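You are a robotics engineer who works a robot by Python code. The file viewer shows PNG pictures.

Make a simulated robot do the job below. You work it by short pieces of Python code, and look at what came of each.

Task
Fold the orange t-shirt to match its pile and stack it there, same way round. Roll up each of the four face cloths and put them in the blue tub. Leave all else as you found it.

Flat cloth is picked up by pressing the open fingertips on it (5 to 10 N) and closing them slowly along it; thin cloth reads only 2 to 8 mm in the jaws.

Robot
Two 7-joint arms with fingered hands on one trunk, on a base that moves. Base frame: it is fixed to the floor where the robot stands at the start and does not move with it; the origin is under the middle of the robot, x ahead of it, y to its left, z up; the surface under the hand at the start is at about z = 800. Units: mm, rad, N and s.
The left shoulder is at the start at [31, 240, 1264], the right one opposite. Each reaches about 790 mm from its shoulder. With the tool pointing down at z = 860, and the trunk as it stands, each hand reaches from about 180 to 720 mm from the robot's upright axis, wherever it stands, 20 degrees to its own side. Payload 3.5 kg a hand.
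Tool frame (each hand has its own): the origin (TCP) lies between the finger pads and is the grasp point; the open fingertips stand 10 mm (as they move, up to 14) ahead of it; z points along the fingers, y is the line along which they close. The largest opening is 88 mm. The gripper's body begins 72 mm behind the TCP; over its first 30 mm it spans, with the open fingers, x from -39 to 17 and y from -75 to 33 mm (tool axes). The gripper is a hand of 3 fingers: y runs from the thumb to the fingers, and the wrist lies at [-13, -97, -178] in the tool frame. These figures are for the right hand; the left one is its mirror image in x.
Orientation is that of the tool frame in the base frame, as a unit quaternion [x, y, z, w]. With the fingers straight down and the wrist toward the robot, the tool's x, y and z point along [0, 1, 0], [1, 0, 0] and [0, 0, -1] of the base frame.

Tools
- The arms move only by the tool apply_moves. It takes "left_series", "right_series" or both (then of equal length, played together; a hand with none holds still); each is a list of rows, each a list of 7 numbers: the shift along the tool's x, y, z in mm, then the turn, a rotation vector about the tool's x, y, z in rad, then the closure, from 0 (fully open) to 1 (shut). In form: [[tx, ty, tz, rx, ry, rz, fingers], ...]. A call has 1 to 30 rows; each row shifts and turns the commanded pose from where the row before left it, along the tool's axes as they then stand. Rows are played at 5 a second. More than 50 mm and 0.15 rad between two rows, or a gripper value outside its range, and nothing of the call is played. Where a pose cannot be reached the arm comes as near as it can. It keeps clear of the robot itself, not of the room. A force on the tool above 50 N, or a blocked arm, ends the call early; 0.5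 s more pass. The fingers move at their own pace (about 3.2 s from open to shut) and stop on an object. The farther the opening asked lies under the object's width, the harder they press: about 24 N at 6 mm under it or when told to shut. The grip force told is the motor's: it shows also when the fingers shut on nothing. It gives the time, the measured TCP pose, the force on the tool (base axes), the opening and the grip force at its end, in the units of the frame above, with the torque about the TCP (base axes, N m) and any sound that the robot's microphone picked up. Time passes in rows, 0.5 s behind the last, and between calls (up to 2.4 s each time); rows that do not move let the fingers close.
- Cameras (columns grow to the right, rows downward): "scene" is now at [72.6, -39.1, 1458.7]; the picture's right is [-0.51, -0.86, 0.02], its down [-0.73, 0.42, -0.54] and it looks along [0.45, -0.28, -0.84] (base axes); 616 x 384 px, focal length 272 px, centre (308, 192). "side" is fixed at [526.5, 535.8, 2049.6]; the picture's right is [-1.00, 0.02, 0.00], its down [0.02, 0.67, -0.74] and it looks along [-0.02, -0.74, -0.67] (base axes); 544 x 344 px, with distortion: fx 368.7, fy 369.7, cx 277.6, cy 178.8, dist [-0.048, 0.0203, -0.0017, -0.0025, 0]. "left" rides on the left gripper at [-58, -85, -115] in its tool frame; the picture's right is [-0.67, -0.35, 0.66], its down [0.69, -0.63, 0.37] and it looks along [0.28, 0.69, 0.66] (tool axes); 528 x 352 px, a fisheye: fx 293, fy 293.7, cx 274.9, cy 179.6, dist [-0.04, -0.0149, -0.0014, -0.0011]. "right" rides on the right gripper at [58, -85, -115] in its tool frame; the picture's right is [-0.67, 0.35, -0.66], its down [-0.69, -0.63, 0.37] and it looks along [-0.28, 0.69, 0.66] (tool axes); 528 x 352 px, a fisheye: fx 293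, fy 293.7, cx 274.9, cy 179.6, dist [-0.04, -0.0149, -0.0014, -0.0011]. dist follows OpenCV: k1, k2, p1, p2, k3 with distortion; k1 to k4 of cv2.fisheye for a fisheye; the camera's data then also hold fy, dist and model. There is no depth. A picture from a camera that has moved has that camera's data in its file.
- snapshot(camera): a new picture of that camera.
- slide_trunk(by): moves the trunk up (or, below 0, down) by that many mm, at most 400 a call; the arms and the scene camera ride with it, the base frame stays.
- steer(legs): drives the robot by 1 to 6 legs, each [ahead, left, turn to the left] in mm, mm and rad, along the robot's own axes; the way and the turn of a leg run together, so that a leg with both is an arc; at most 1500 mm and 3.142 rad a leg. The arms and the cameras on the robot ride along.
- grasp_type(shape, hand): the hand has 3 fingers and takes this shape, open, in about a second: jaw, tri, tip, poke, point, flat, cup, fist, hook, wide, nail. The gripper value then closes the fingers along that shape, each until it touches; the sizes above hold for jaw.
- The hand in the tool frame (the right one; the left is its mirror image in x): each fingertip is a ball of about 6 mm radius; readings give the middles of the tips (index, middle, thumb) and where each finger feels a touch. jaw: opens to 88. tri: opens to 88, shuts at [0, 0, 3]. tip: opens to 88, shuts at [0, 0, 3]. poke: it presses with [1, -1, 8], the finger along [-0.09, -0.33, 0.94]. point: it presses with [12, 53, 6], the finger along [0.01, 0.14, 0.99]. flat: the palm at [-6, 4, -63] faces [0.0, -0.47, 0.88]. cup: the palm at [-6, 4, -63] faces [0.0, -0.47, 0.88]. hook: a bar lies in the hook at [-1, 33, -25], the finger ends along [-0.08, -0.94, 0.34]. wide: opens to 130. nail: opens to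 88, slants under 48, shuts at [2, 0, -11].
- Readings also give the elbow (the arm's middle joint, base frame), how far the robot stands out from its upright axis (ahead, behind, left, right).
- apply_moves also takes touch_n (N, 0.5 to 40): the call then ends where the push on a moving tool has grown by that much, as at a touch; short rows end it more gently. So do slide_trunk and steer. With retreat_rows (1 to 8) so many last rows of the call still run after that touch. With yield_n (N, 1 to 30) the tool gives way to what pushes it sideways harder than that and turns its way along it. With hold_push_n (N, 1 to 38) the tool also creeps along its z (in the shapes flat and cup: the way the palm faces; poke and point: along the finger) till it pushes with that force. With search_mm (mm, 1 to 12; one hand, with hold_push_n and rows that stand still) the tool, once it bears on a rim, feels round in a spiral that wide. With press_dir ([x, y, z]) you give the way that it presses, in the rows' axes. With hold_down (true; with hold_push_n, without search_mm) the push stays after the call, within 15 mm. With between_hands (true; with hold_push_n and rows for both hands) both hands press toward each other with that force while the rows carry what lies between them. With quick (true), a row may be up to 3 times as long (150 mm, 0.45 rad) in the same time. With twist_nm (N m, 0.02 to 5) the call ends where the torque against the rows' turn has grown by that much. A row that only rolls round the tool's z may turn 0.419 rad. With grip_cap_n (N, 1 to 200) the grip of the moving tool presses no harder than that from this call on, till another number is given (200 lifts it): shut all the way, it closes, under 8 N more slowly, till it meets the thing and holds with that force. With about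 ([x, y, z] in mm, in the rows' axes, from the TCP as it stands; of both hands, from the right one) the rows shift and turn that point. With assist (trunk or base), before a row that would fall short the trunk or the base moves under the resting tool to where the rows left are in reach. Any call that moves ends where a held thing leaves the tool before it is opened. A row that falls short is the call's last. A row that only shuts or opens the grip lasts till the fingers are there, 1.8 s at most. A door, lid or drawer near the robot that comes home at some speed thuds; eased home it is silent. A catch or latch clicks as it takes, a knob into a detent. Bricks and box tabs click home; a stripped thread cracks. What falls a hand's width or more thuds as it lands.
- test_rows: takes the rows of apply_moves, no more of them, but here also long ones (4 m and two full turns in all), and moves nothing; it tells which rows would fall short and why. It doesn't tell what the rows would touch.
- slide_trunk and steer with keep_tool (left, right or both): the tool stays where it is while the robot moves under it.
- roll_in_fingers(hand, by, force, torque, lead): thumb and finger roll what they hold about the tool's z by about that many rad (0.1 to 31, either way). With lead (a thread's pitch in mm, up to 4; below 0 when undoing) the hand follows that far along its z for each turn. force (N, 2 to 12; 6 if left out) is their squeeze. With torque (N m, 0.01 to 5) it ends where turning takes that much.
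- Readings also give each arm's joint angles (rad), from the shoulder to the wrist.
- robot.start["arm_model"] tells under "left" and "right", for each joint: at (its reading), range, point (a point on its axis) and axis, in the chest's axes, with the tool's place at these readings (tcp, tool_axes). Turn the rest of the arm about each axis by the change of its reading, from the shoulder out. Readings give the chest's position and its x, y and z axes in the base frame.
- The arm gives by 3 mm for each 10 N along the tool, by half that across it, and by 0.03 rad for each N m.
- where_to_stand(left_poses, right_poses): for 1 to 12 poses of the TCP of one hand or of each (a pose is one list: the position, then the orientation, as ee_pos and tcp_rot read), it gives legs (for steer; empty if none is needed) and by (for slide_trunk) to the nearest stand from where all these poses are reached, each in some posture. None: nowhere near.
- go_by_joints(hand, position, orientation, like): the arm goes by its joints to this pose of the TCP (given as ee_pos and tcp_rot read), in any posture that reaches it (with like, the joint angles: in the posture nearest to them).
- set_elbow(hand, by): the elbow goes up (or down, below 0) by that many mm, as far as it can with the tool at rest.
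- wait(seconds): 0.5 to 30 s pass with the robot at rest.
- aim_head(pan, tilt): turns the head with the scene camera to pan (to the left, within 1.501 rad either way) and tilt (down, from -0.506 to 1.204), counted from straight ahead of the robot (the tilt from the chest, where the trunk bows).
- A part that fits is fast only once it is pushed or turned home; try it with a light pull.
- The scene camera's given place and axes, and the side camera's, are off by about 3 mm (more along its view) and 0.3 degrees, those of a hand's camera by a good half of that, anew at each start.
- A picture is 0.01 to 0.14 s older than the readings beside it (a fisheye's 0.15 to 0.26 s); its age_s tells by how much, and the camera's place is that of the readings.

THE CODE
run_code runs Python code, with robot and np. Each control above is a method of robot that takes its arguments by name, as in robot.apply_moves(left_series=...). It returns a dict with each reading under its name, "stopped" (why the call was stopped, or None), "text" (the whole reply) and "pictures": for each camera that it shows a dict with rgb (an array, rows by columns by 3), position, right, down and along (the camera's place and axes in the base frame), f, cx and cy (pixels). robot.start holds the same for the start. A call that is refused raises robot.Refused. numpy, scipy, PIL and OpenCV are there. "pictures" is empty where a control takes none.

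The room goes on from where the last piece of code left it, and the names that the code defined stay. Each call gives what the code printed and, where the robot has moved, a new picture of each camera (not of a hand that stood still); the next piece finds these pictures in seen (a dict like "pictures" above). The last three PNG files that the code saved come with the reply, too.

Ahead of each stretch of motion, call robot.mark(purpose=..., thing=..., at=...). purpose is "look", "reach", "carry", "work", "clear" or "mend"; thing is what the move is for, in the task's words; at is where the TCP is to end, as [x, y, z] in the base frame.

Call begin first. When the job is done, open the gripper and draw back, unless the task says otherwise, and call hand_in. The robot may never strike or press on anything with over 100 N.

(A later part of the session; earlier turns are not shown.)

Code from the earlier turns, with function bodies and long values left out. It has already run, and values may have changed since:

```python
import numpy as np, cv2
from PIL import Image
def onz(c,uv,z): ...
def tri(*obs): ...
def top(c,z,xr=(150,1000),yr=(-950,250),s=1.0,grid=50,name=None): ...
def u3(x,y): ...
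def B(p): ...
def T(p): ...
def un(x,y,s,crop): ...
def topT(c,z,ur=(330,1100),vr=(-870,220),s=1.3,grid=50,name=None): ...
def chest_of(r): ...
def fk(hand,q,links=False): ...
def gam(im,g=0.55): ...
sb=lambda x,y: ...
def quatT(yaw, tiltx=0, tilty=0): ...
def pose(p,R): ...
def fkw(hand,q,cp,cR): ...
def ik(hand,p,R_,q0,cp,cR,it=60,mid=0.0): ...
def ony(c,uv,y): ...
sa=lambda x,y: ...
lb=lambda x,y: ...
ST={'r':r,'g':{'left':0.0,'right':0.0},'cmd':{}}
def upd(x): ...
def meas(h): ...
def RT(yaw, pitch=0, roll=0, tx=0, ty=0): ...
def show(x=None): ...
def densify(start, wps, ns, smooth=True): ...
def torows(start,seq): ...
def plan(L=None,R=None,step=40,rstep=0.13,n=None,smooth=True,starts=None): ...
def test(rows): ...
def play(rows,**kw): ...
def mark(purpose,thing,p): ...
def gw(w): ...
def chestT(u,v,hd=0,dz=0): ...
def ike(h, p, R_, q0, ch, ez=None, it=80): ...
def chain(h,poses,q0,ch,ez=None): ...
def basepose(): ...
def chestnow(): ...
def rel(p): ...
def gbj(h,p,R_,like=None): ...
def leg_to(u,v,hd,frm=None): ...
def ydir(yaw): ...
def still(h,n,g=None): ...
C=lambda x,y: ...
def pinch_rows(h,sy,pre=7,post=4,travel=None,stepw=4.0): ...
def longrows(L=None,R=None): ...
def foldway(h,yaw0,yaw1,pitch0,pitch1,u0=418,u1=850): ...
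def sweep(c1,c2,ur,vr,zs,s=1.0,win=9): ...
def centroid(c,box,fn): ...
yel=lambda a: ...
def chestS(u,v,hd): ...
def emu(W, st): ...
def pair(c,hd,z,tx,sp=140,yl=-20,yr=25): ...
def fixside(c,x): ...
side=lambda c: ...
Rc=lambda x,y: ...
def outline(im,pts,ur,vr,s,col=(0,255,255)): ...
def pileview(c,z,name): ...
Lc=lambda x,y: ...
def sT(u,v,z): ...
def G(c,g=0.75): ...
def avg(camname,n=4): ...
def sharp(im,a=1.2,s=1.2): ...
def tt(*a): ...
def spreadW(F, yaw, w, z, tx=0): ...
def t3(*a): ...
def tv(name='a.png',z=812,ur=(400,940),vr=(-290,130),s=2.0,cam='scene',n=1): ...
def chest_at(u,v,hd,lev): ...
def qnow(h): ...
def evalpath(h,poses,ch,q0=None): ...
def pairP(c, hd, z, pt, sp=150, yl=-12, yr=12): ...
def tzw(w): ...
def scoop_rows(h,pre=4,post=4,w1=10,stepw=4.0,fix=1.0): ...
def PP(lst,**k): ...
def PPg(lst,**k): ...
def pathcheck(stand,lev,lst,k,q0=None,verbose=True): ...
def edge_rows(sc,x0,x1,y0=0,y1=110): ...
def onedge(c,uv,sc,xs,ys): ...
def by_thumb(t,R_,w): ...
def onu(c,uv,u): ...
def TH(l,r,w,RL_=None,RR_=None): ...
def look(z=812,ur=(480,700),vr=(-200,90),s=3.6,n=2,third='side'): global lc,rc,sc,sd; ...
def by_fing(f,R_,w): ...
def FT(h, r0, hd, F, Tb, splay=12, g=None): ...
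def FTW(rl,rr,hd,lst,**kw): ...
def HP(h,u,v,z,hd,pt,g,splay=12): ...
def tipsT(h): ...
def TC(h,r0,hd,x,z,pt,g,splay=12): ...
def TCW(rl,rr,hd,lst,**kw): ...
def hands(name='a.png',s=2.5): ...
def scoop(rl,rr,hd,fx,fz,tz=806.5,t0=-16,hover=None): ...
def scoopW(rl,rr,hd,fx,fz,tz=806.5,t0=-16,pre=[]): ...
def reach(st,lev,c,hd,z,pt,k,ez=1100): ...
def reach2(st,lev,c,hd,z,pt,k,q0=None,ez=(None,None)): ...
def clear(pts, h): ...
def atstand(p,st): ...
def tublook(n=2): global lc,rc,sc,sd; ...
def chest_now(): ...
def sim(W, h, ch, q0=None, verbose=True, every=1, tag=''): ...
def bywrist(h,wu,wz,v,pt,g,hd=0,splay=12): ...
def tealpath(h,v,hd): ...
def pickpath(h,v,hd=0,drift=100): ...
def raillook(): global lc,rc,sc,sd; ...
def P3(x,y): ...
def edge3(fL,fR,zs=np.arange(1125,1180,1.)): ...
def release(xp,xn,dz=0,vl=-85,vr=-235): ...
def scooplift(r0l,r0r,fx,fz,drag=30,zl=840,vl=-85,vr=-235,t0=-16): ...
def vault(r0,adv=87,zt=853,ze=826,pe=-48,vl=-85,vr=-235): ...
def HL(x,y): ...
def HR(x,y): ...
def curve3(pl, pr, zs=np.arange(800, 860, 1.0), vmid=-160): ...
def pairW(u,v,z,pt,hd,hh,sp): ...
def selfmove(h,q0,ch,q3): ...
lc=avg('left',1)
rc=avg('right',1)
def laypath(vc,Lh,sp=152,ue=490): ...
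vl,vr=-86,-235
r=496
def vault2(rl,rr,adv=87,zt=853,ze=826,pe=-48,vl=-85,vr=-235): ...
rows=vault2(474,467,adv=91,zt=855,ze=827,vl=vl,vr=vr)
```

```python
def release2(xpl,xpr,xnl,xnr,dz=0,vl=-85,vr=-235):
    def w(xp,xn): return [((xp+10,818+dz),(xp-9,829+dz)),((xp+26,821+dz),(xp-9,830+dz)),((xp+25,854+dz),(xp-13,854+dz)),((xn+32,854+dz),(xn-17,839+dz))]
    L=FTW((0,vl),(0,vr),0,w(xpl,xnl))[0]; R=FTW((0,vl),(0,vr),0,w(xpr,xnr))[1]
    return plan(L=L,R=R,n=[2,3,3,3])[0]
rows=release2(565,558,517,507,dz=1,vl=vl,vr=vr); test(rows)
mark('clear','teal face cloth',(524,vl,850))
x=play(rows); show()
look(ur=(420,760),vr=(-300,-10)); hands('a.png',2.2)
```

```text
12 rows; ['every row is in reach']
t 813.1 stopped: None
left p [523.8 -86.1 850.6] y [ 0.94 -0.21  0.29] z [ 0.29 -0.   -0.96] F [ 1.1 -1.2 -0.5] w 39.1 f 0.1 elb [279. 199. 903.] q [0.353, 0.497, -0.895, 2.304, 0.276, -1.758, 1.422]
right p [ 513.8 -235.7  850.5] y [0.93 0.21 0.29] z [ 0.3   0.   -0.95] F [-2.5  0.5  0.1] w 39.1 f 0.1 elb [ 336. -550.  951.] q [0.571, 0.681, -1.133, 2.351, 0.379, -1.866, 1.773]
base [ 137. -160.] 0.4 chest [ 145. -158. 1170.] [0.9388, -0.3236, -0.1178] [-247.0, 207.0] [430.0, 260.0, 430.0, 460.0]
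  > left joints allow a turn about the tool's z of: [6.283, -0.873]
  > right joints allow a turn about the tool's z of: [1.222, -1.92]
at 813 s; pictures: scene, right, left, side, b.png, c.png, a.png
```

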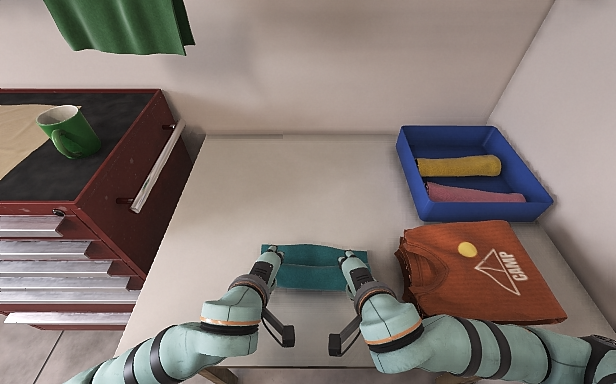

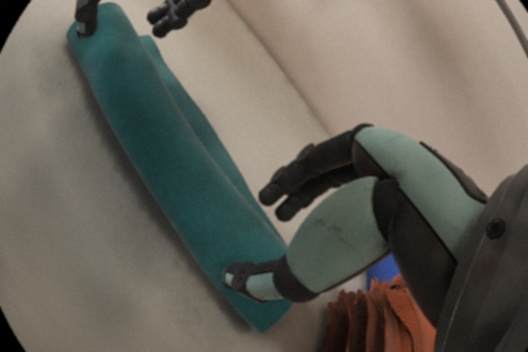

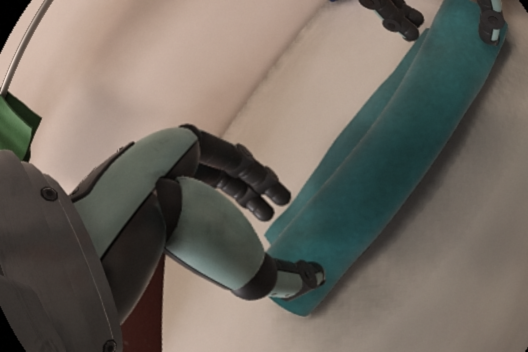

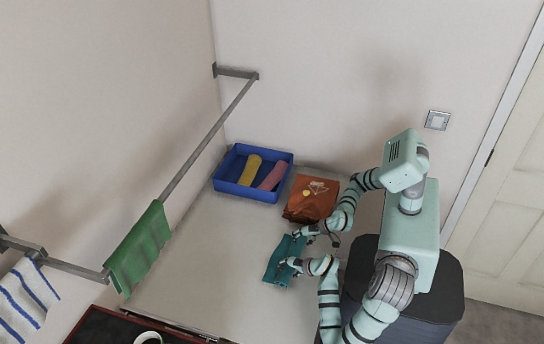

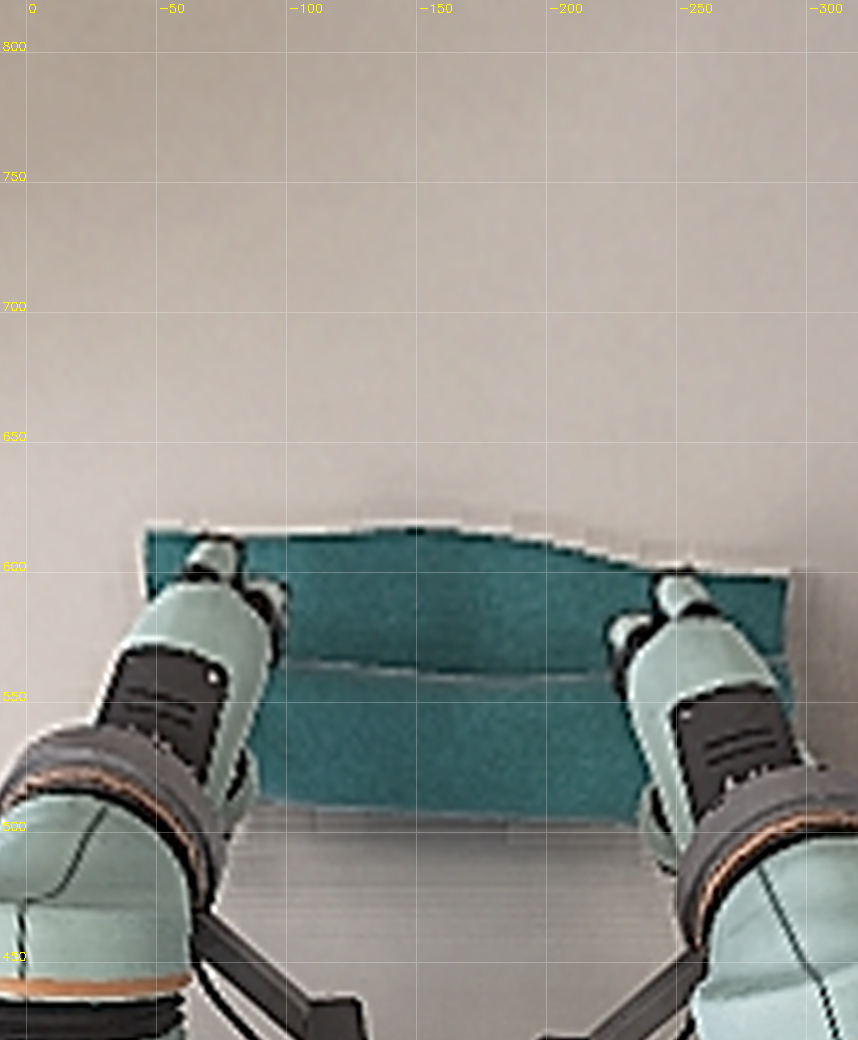

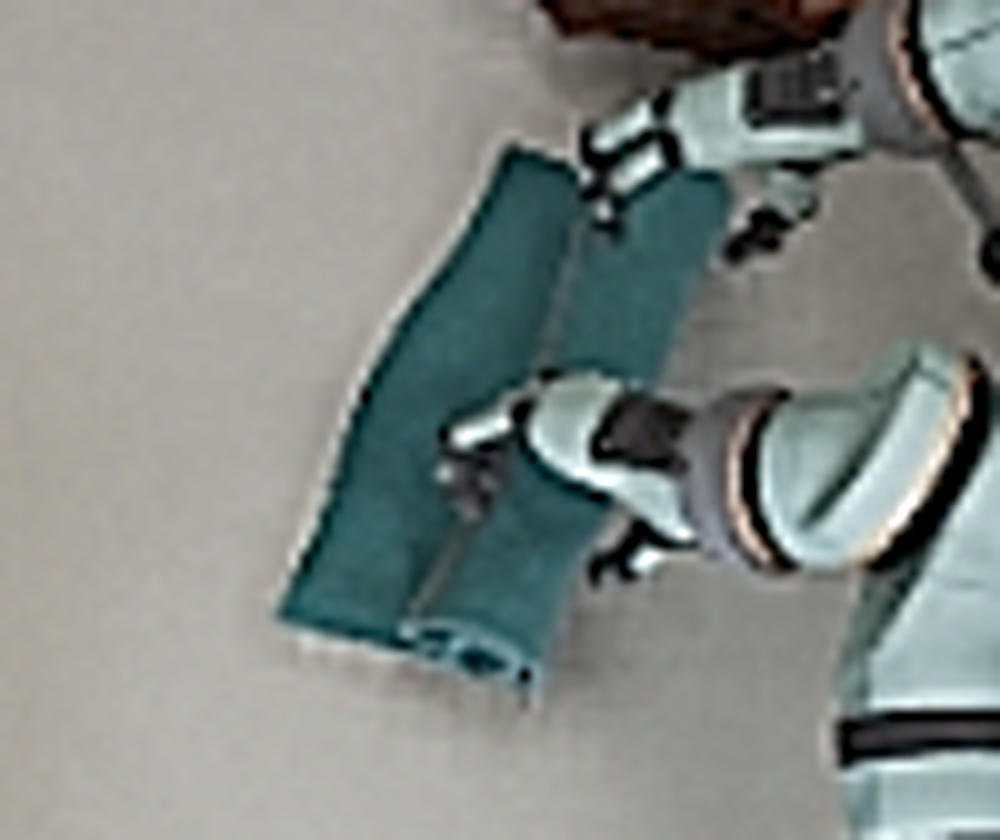

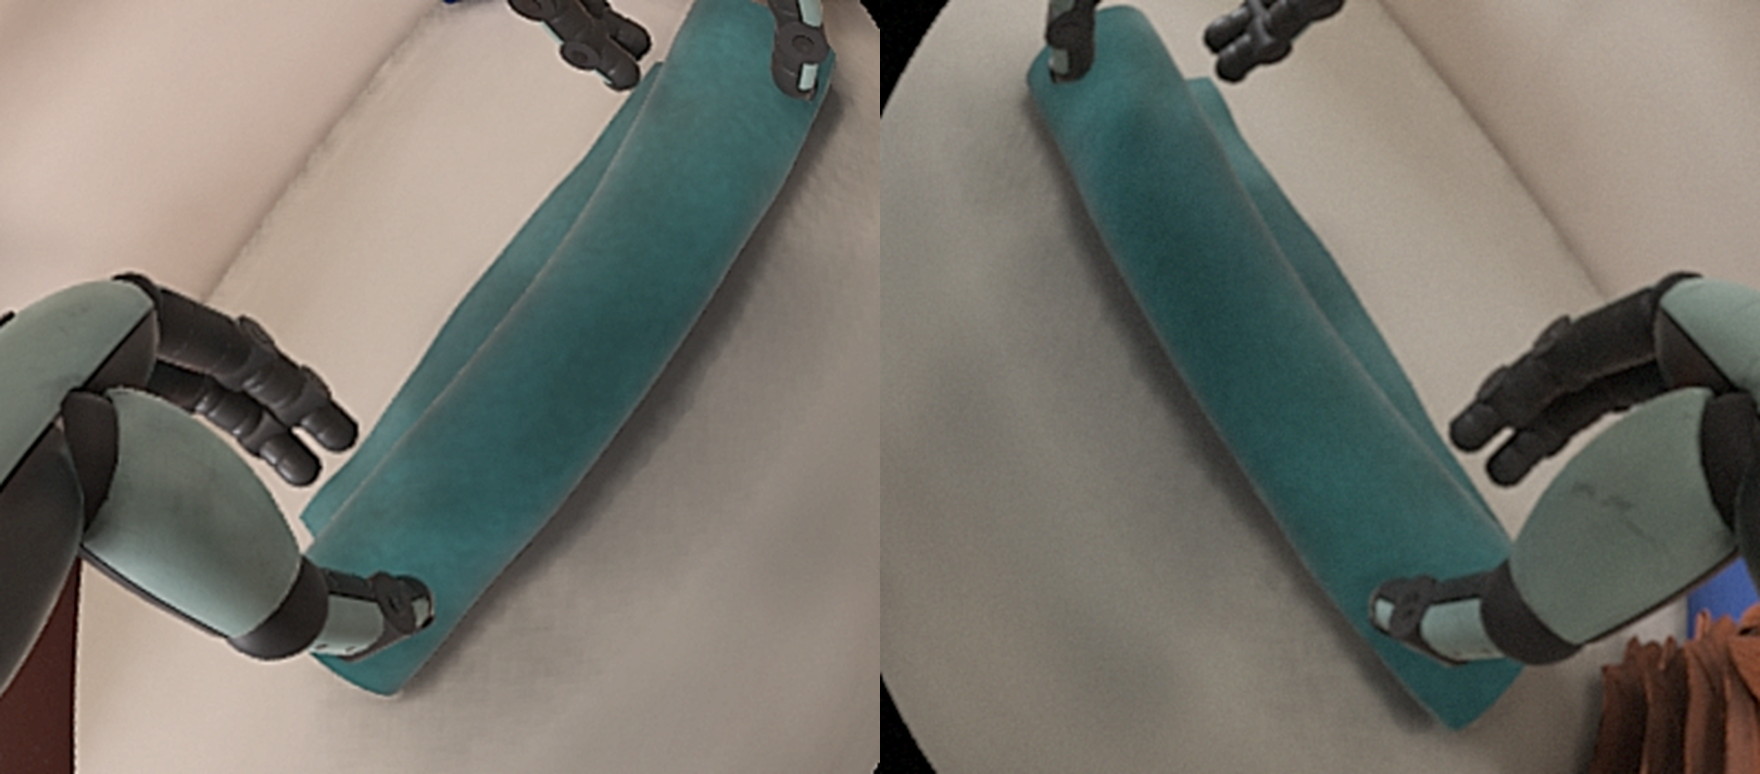

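```python
vl,vr=-88,-238
rows=scooplift(514,505,26,819,drag=0,zl=843,vl=vl,vr=vr); test(rows); r=509.5
mark('work','teal face cloth',(r+17,vl,843))
x=play(rows,grip_cap_n=14); show()
look(ur=(420,760),vr=(-300,-10)); hands('a.png',2.2)
print([l for l in ST['r']['text'].split('\n') if 'fingertips' in l or 'touch' in l])
```

```text
17 rows; ['every row is in reach']
t 816.9 stopped: None
left p [524.8 -88.8 843.3] y [ 0.95 -0.21  0.24] z [ 0.24 -0.   -0.97] F [-1.2 -2.7 -3.3] w 6.1 f 14.1 elb [279. 193. 901.] q [0.354, 0.471, -0.867, 2.274, 0.337, -1.768, 1.401]
right p [ 525.8 -237.6  842.9] y [0.95 0.21 0.24] z [ 0.24  0.   -0.97] F [-3.3  2.   0.1] w 0.0 f 13.7 elb [ 342. -551.  957.] q [0.595, 0.689, -1.096, 2.3, 0.457, -1.808, 1.742]
base [ 137. -160.] 0.4 chest [ 144. -158. 1171.] [0.939, -0.3236, -0.1167] [-247.0, 207.0] [430.0, 260.0, 420.0, 460.0]
  > left joints allow a turn about the tool's z of: [5.76, -0.873]
  > right joints allow a turn about the tool's z of: [1.222, -1.571]
['left_fingertips: [[-5.4, 15.2, 2.6], [9.2, 13.1, 4.0], [-0.9, -4.0, 2.6]]', 'right_fingertips: [[1.1, 6.6, 3.1], [-8.5, 7.6, 2.8], [-1.4, -9.8, 2.5]]']
at 817 s; pictures: scene, right, left, side, b.png, c.png, a.png
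```

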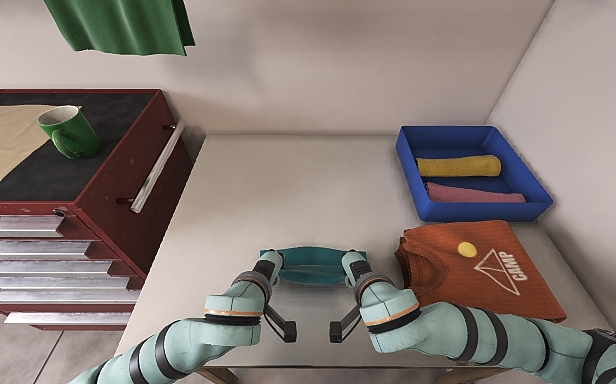

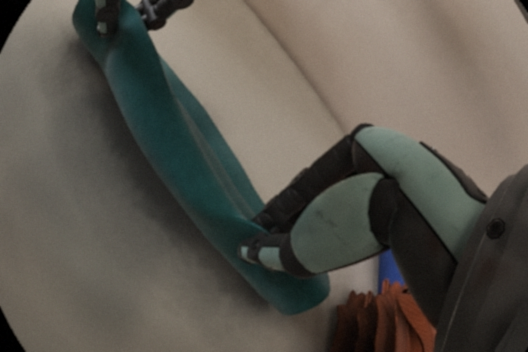

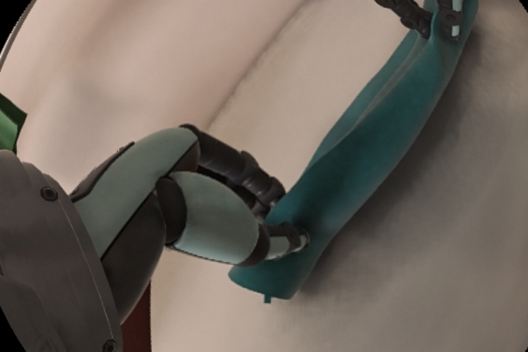

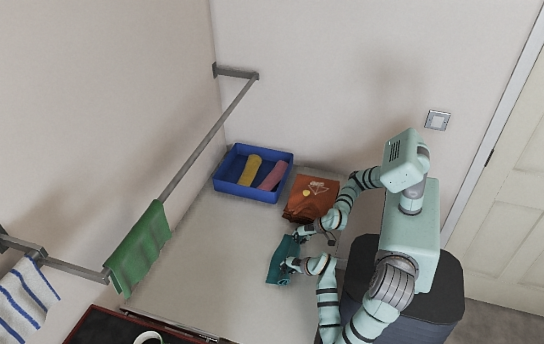

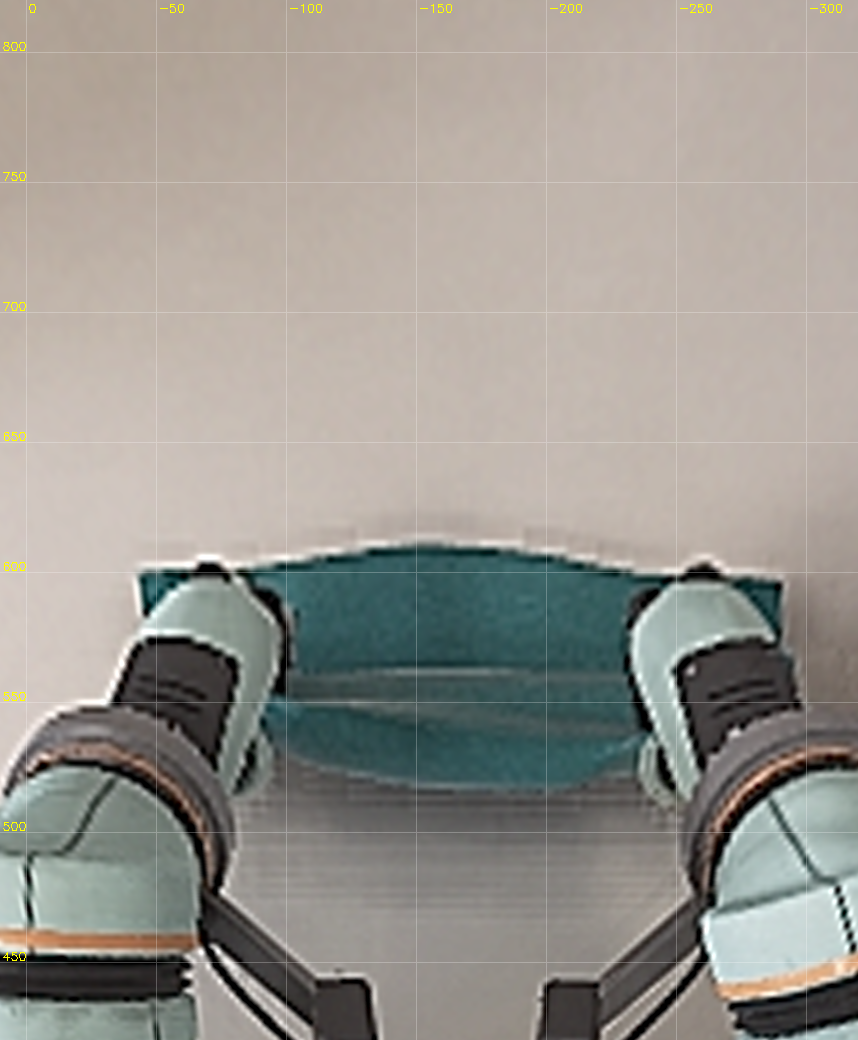

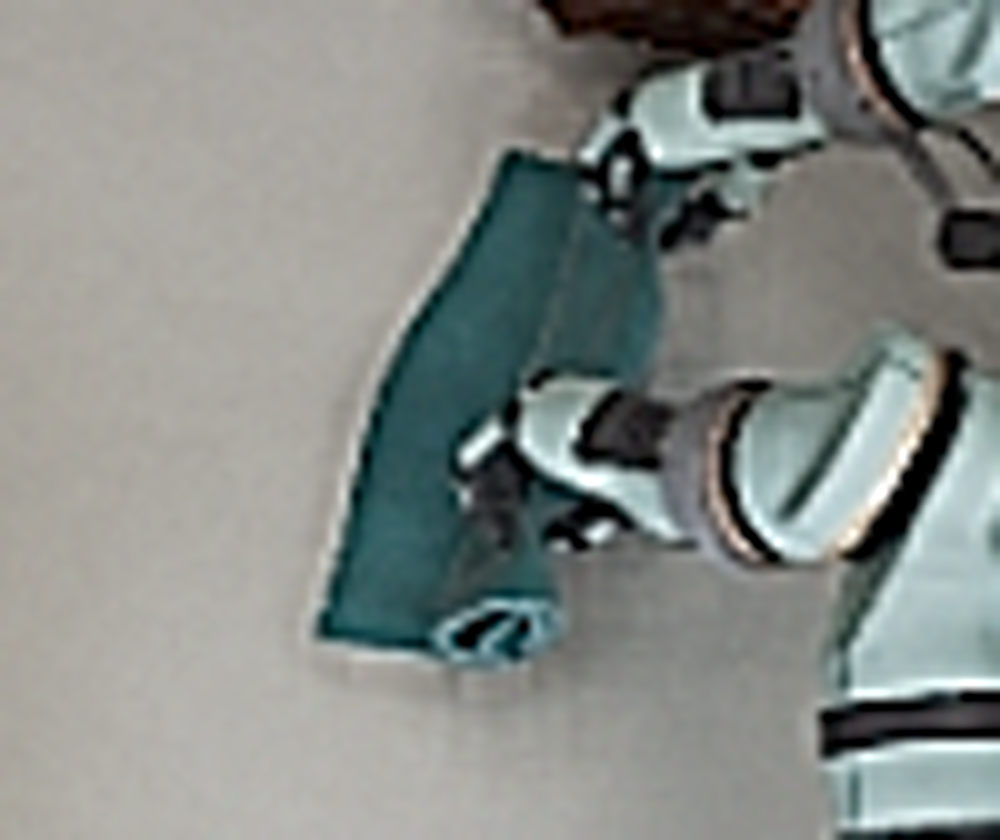

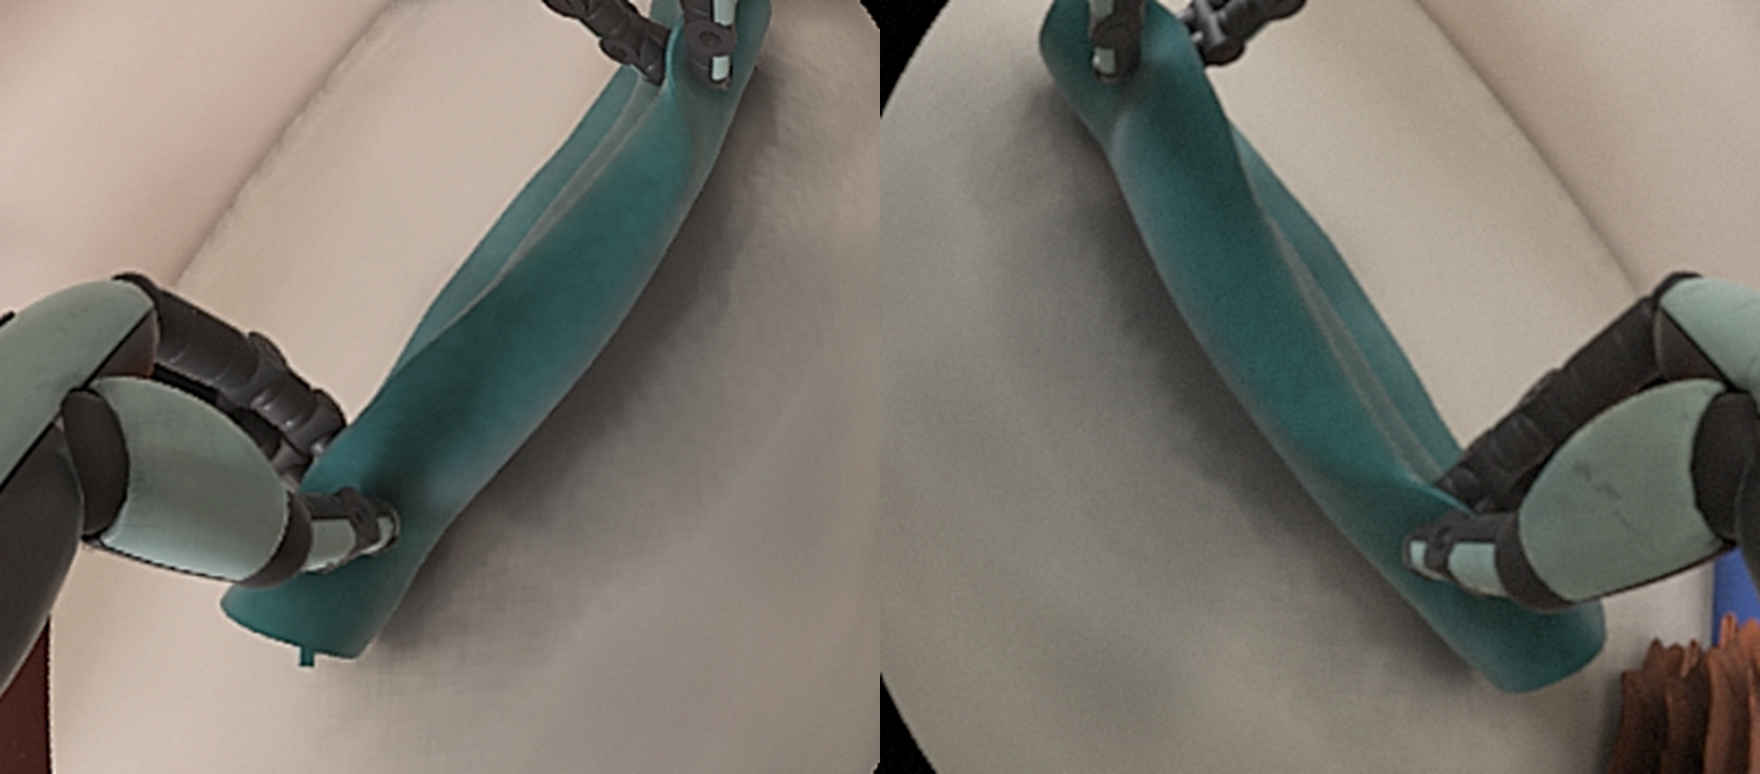

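```python
rows=vault2(507,510,adv=92,zt=856,ze=829,vl=vl,vr=vr); test(rows)
mark('work','teal face cloth',(599,vl,829))
x=play(rows); show()
look(ur=(460,760),vr=(-300,-10)); hands('a.png',2.2)
print([l for l in ST['r']['text'].split('\n') if 'fingertips' in l or 'touch' in l])
```

```text
12 rows; ['every row is in reach']
t 819.7 stopped: None
left p [599.8 -87.2 829. ] y [ 0.65 -0.21 -0.73] z [-0.75  0.   -0.67] F [-1.1 -1.4  3.3] w 5.8 f 14.0 elb [426.  95. 976.] q [0.899, 0.22, -0.454, 1.229, 1.712, -2.433, 1.454]
right p [ 602.  -237.8  829.7] y [ 0.65  0.21 -0.73] z [-0.74  0.01 -0.67] F [-2.1  1.3  2.8] w 0.0 f 14.5 elb [ 454. -463. 1027.] q [1.051, 0.475, -0.869, 1.255, 1.894, -2.012, 1.344]
base [ 137. -160.] 0.4 chest [ 146. -157. 1171.] [0.9388, -0.3236, -0.1178] [-247.0, 207.0] [590.0, 260.0, 330.0, 380.0]
  > left joints allow a turn about the tool's z of: [1.222, -1.396]
  > right joints allow a turn about the tool's z of: [1.396, -1.222]
['left_fingertips: [[-4.9, 13.3, 1.5], [8.7, 11.0, 3.2], [-1.7, -5.2, 3.0]]', 'right_fingertips: [[8.8, 2.2, 2.6], [-9.0, 3.7, 2.3], [4.1, -12.3, 4.3]]']
at 820 s; pictures: scene, right, left, side, b.png, c.png, a.png
```

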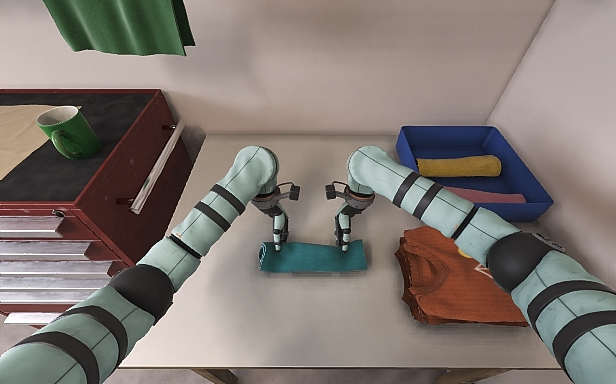

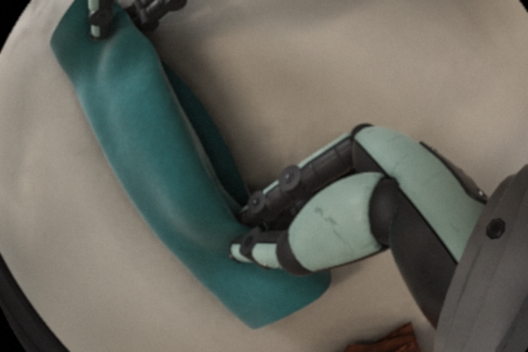

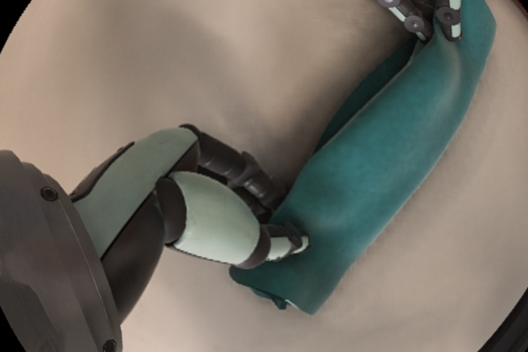

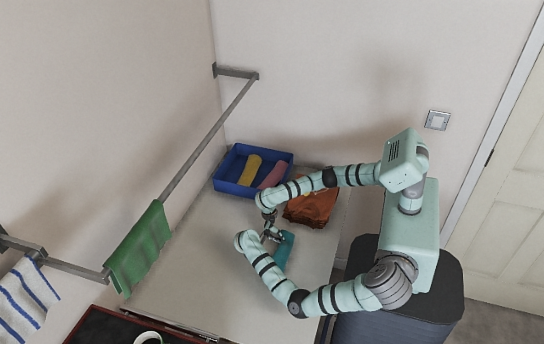

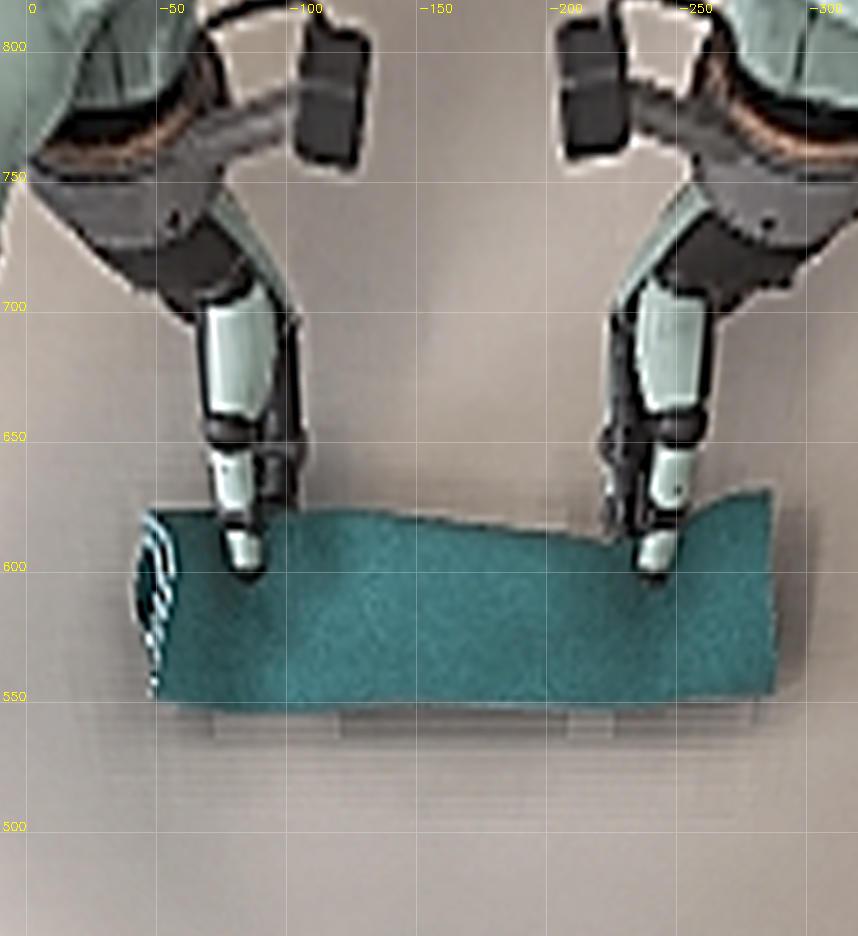

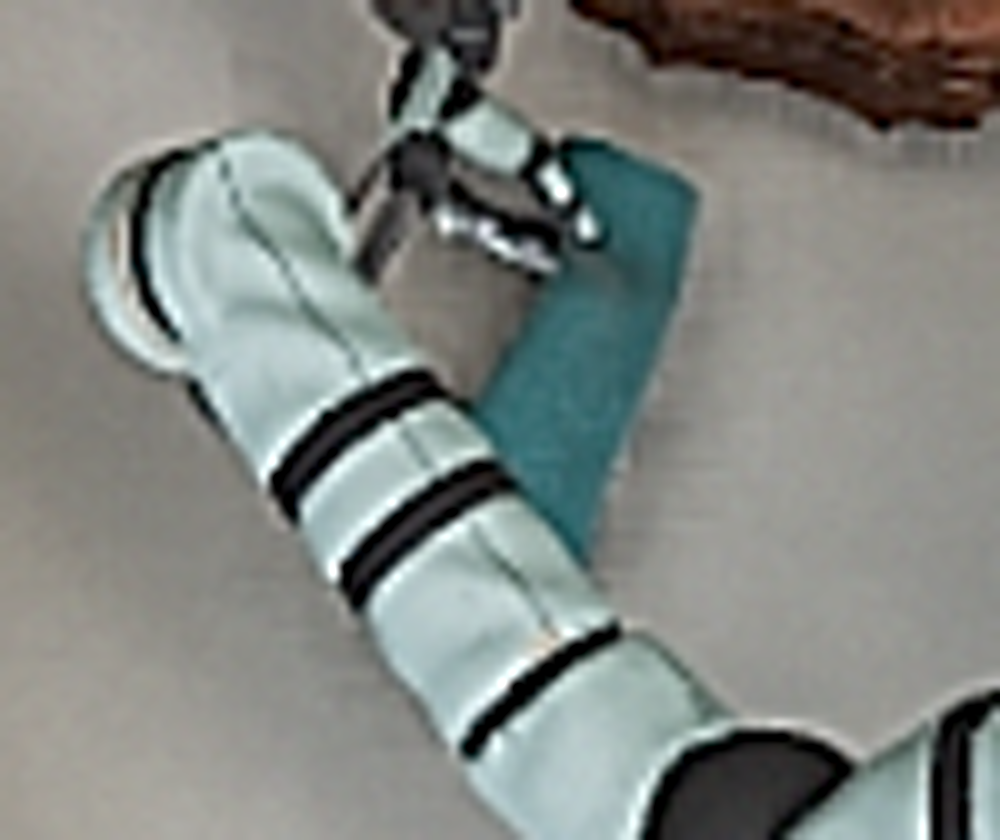

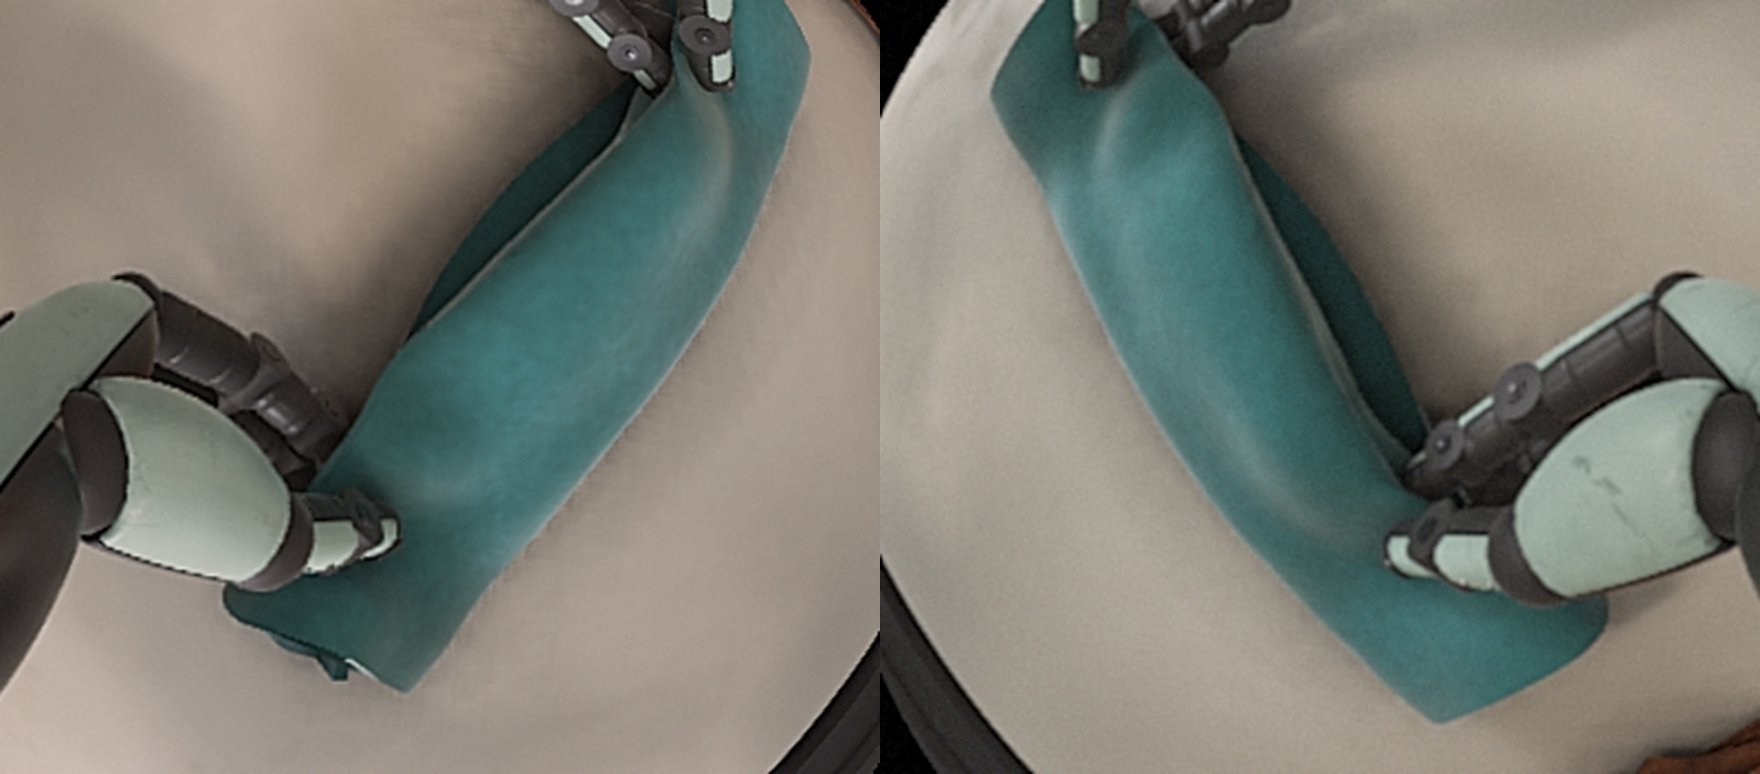

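```python
def w(xp,e): return [((xp+12,820),(xp-9,833)),((xp+29+e,822),(xp-9,837)),((xp+33+e,840),(xp-20,853))]
L=FTW((0,vl),(0,vr),0,w(600,4))[0]; R=FTW((0,vl),(0,vr),0,w(602,0))[1]
rows,seq=plan(L=L,R=R,n=[2,4,3]); test(rows)
mark('clear','teal face cloth',L[-1][0])
x=play(rows); show()
look(ur=(460,760),vr=(-300,-10)); hands('a.png',2.2)
print([l for l in ST['r']['text'].split('\n') if 'fingertips' in l or 'touch' in l])
```

```text
10 rows; ['every row is in reach']
t 822.2 stopped: None
left p [608.9 -88.1 849.6] y [ 0.95 -0.21 -0.22] z [-0.22 -0.   -0.98] F [ 1.2 -1.6 -1.5] w 46.1 f 0.1 elb [373. 136. 932.] q [0.665, 0.307, -0.525, 1.82, 1.091, -2.079, 1.311]
right p [ 609.3 -238.2  849.1] y [ 0.95  0.2  -0.24] z [-0.24 -0.   -0.97] F [-0.5  0.  -1.2] w 42.9 f 0.1 elb [ 418. -516. 1002.] q [0.878, 0.614, -0.85, 1.834, 1.258, -1.806, 1.487]
base [ 137. -160.] 0.4 chest [ 145. -158. 1170.] [0.9388, -0.3236, -0.118] [-247.0, 207.0] [540.0, 260.0, 360.0, 430.0]
  > left joints allow a turn about the tool's z of: [2.793, -1.047]
  > right joints allow a turn about the tool's z of: [1.047, -2.618]
['left_fingertips: [[-5.4, 29.4, 2.8], [8.7, 30.3, 2.8], [0.3, -30.2, 1.3]]', 'right_fingertips: [[4.9, 28.7, 2.9], [-10.4, 28.1, 3.4], [-0.4, -27.4, 1.6]]']
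at 823 s; pictures: scene, right, left, side, b.png, c.png, a.png
```

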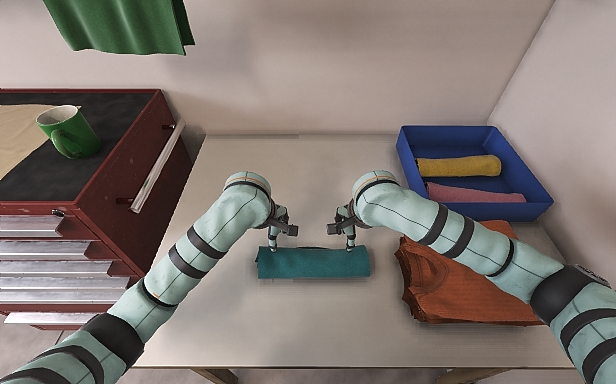

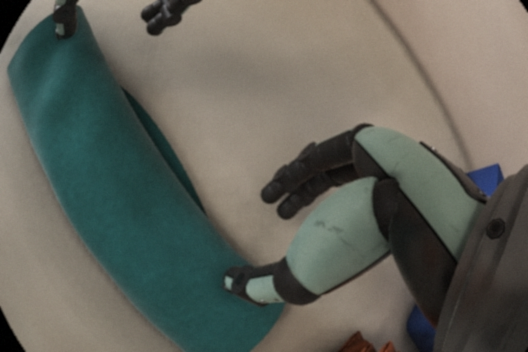

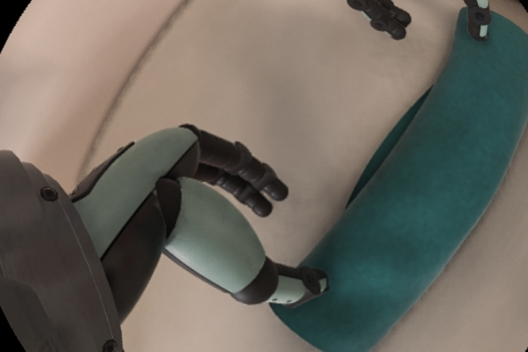

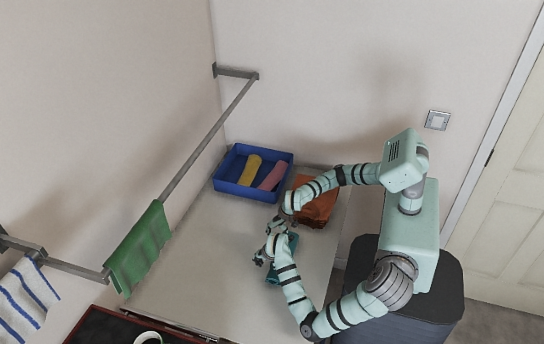

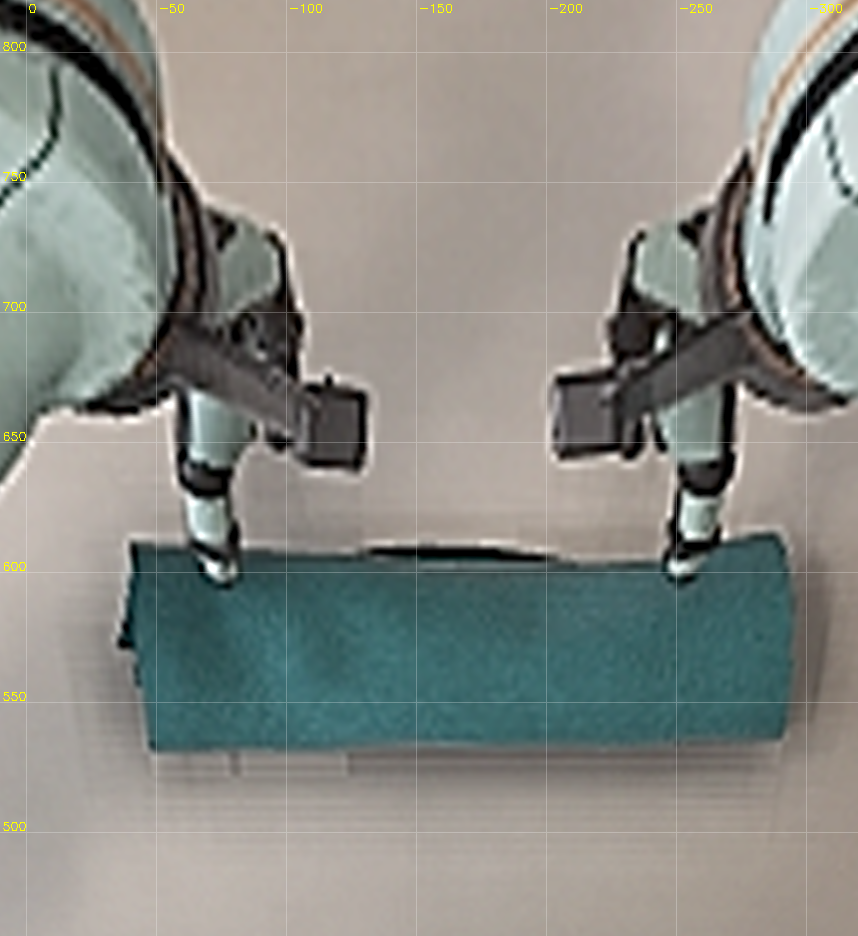

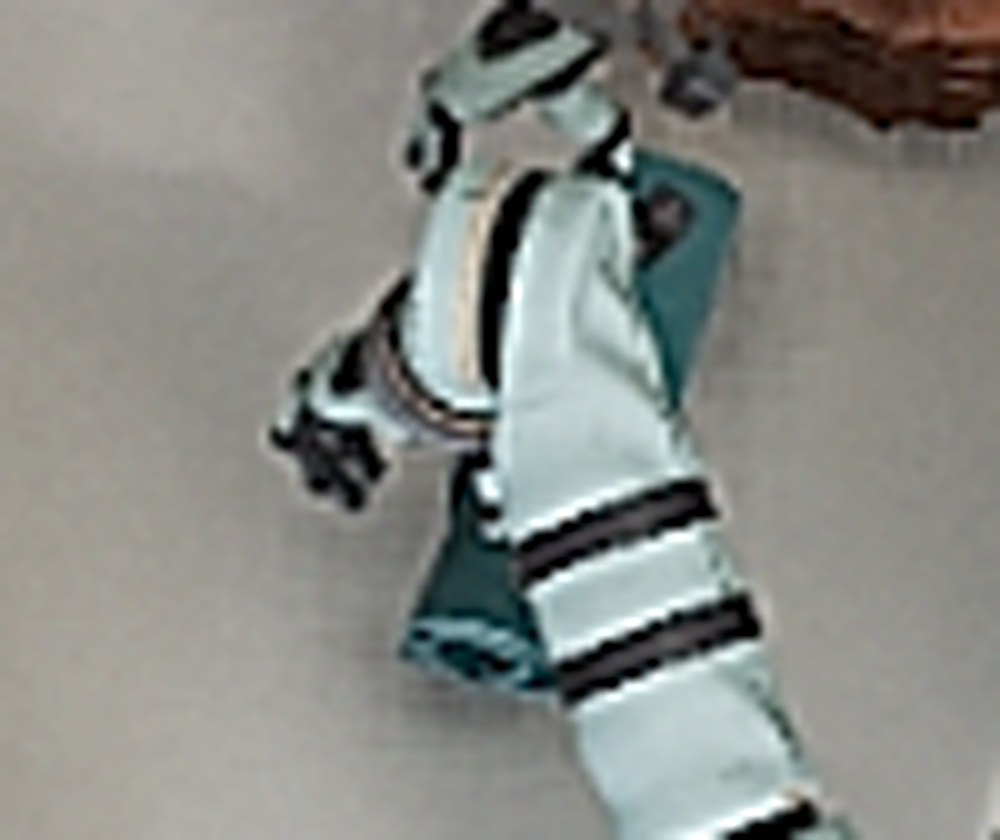

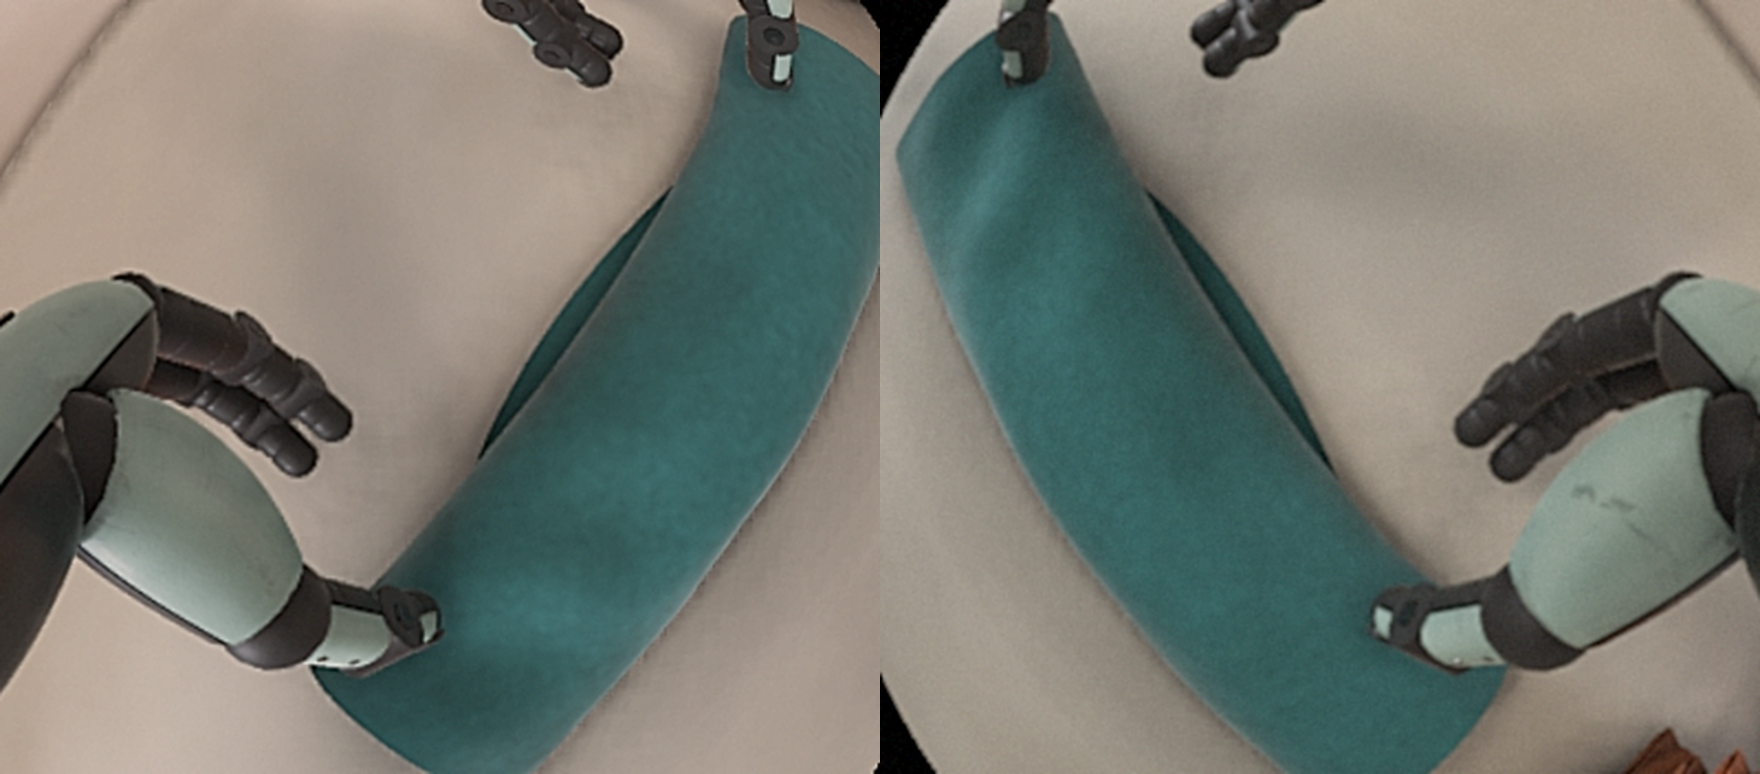

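```python
ims=[]
for c in (lc,rc):
    d=dict(c); d['rgb']=gam(sharp(c['rgb']),0.7); ims.append(topT(d,814,(500,640),(-310,-20),3.0,grid=20))
Image.fromarray(np.hstack(ims).astype(np.uint8)).save('a.png')
print(T(lc['position']),T(rc['position']))
```

```text
[ 542.06933432 -126.91184653  983.4       ] [ 543.88754459 -199.09040368  983.8       ]
at 823 s; pictures: a.png
```

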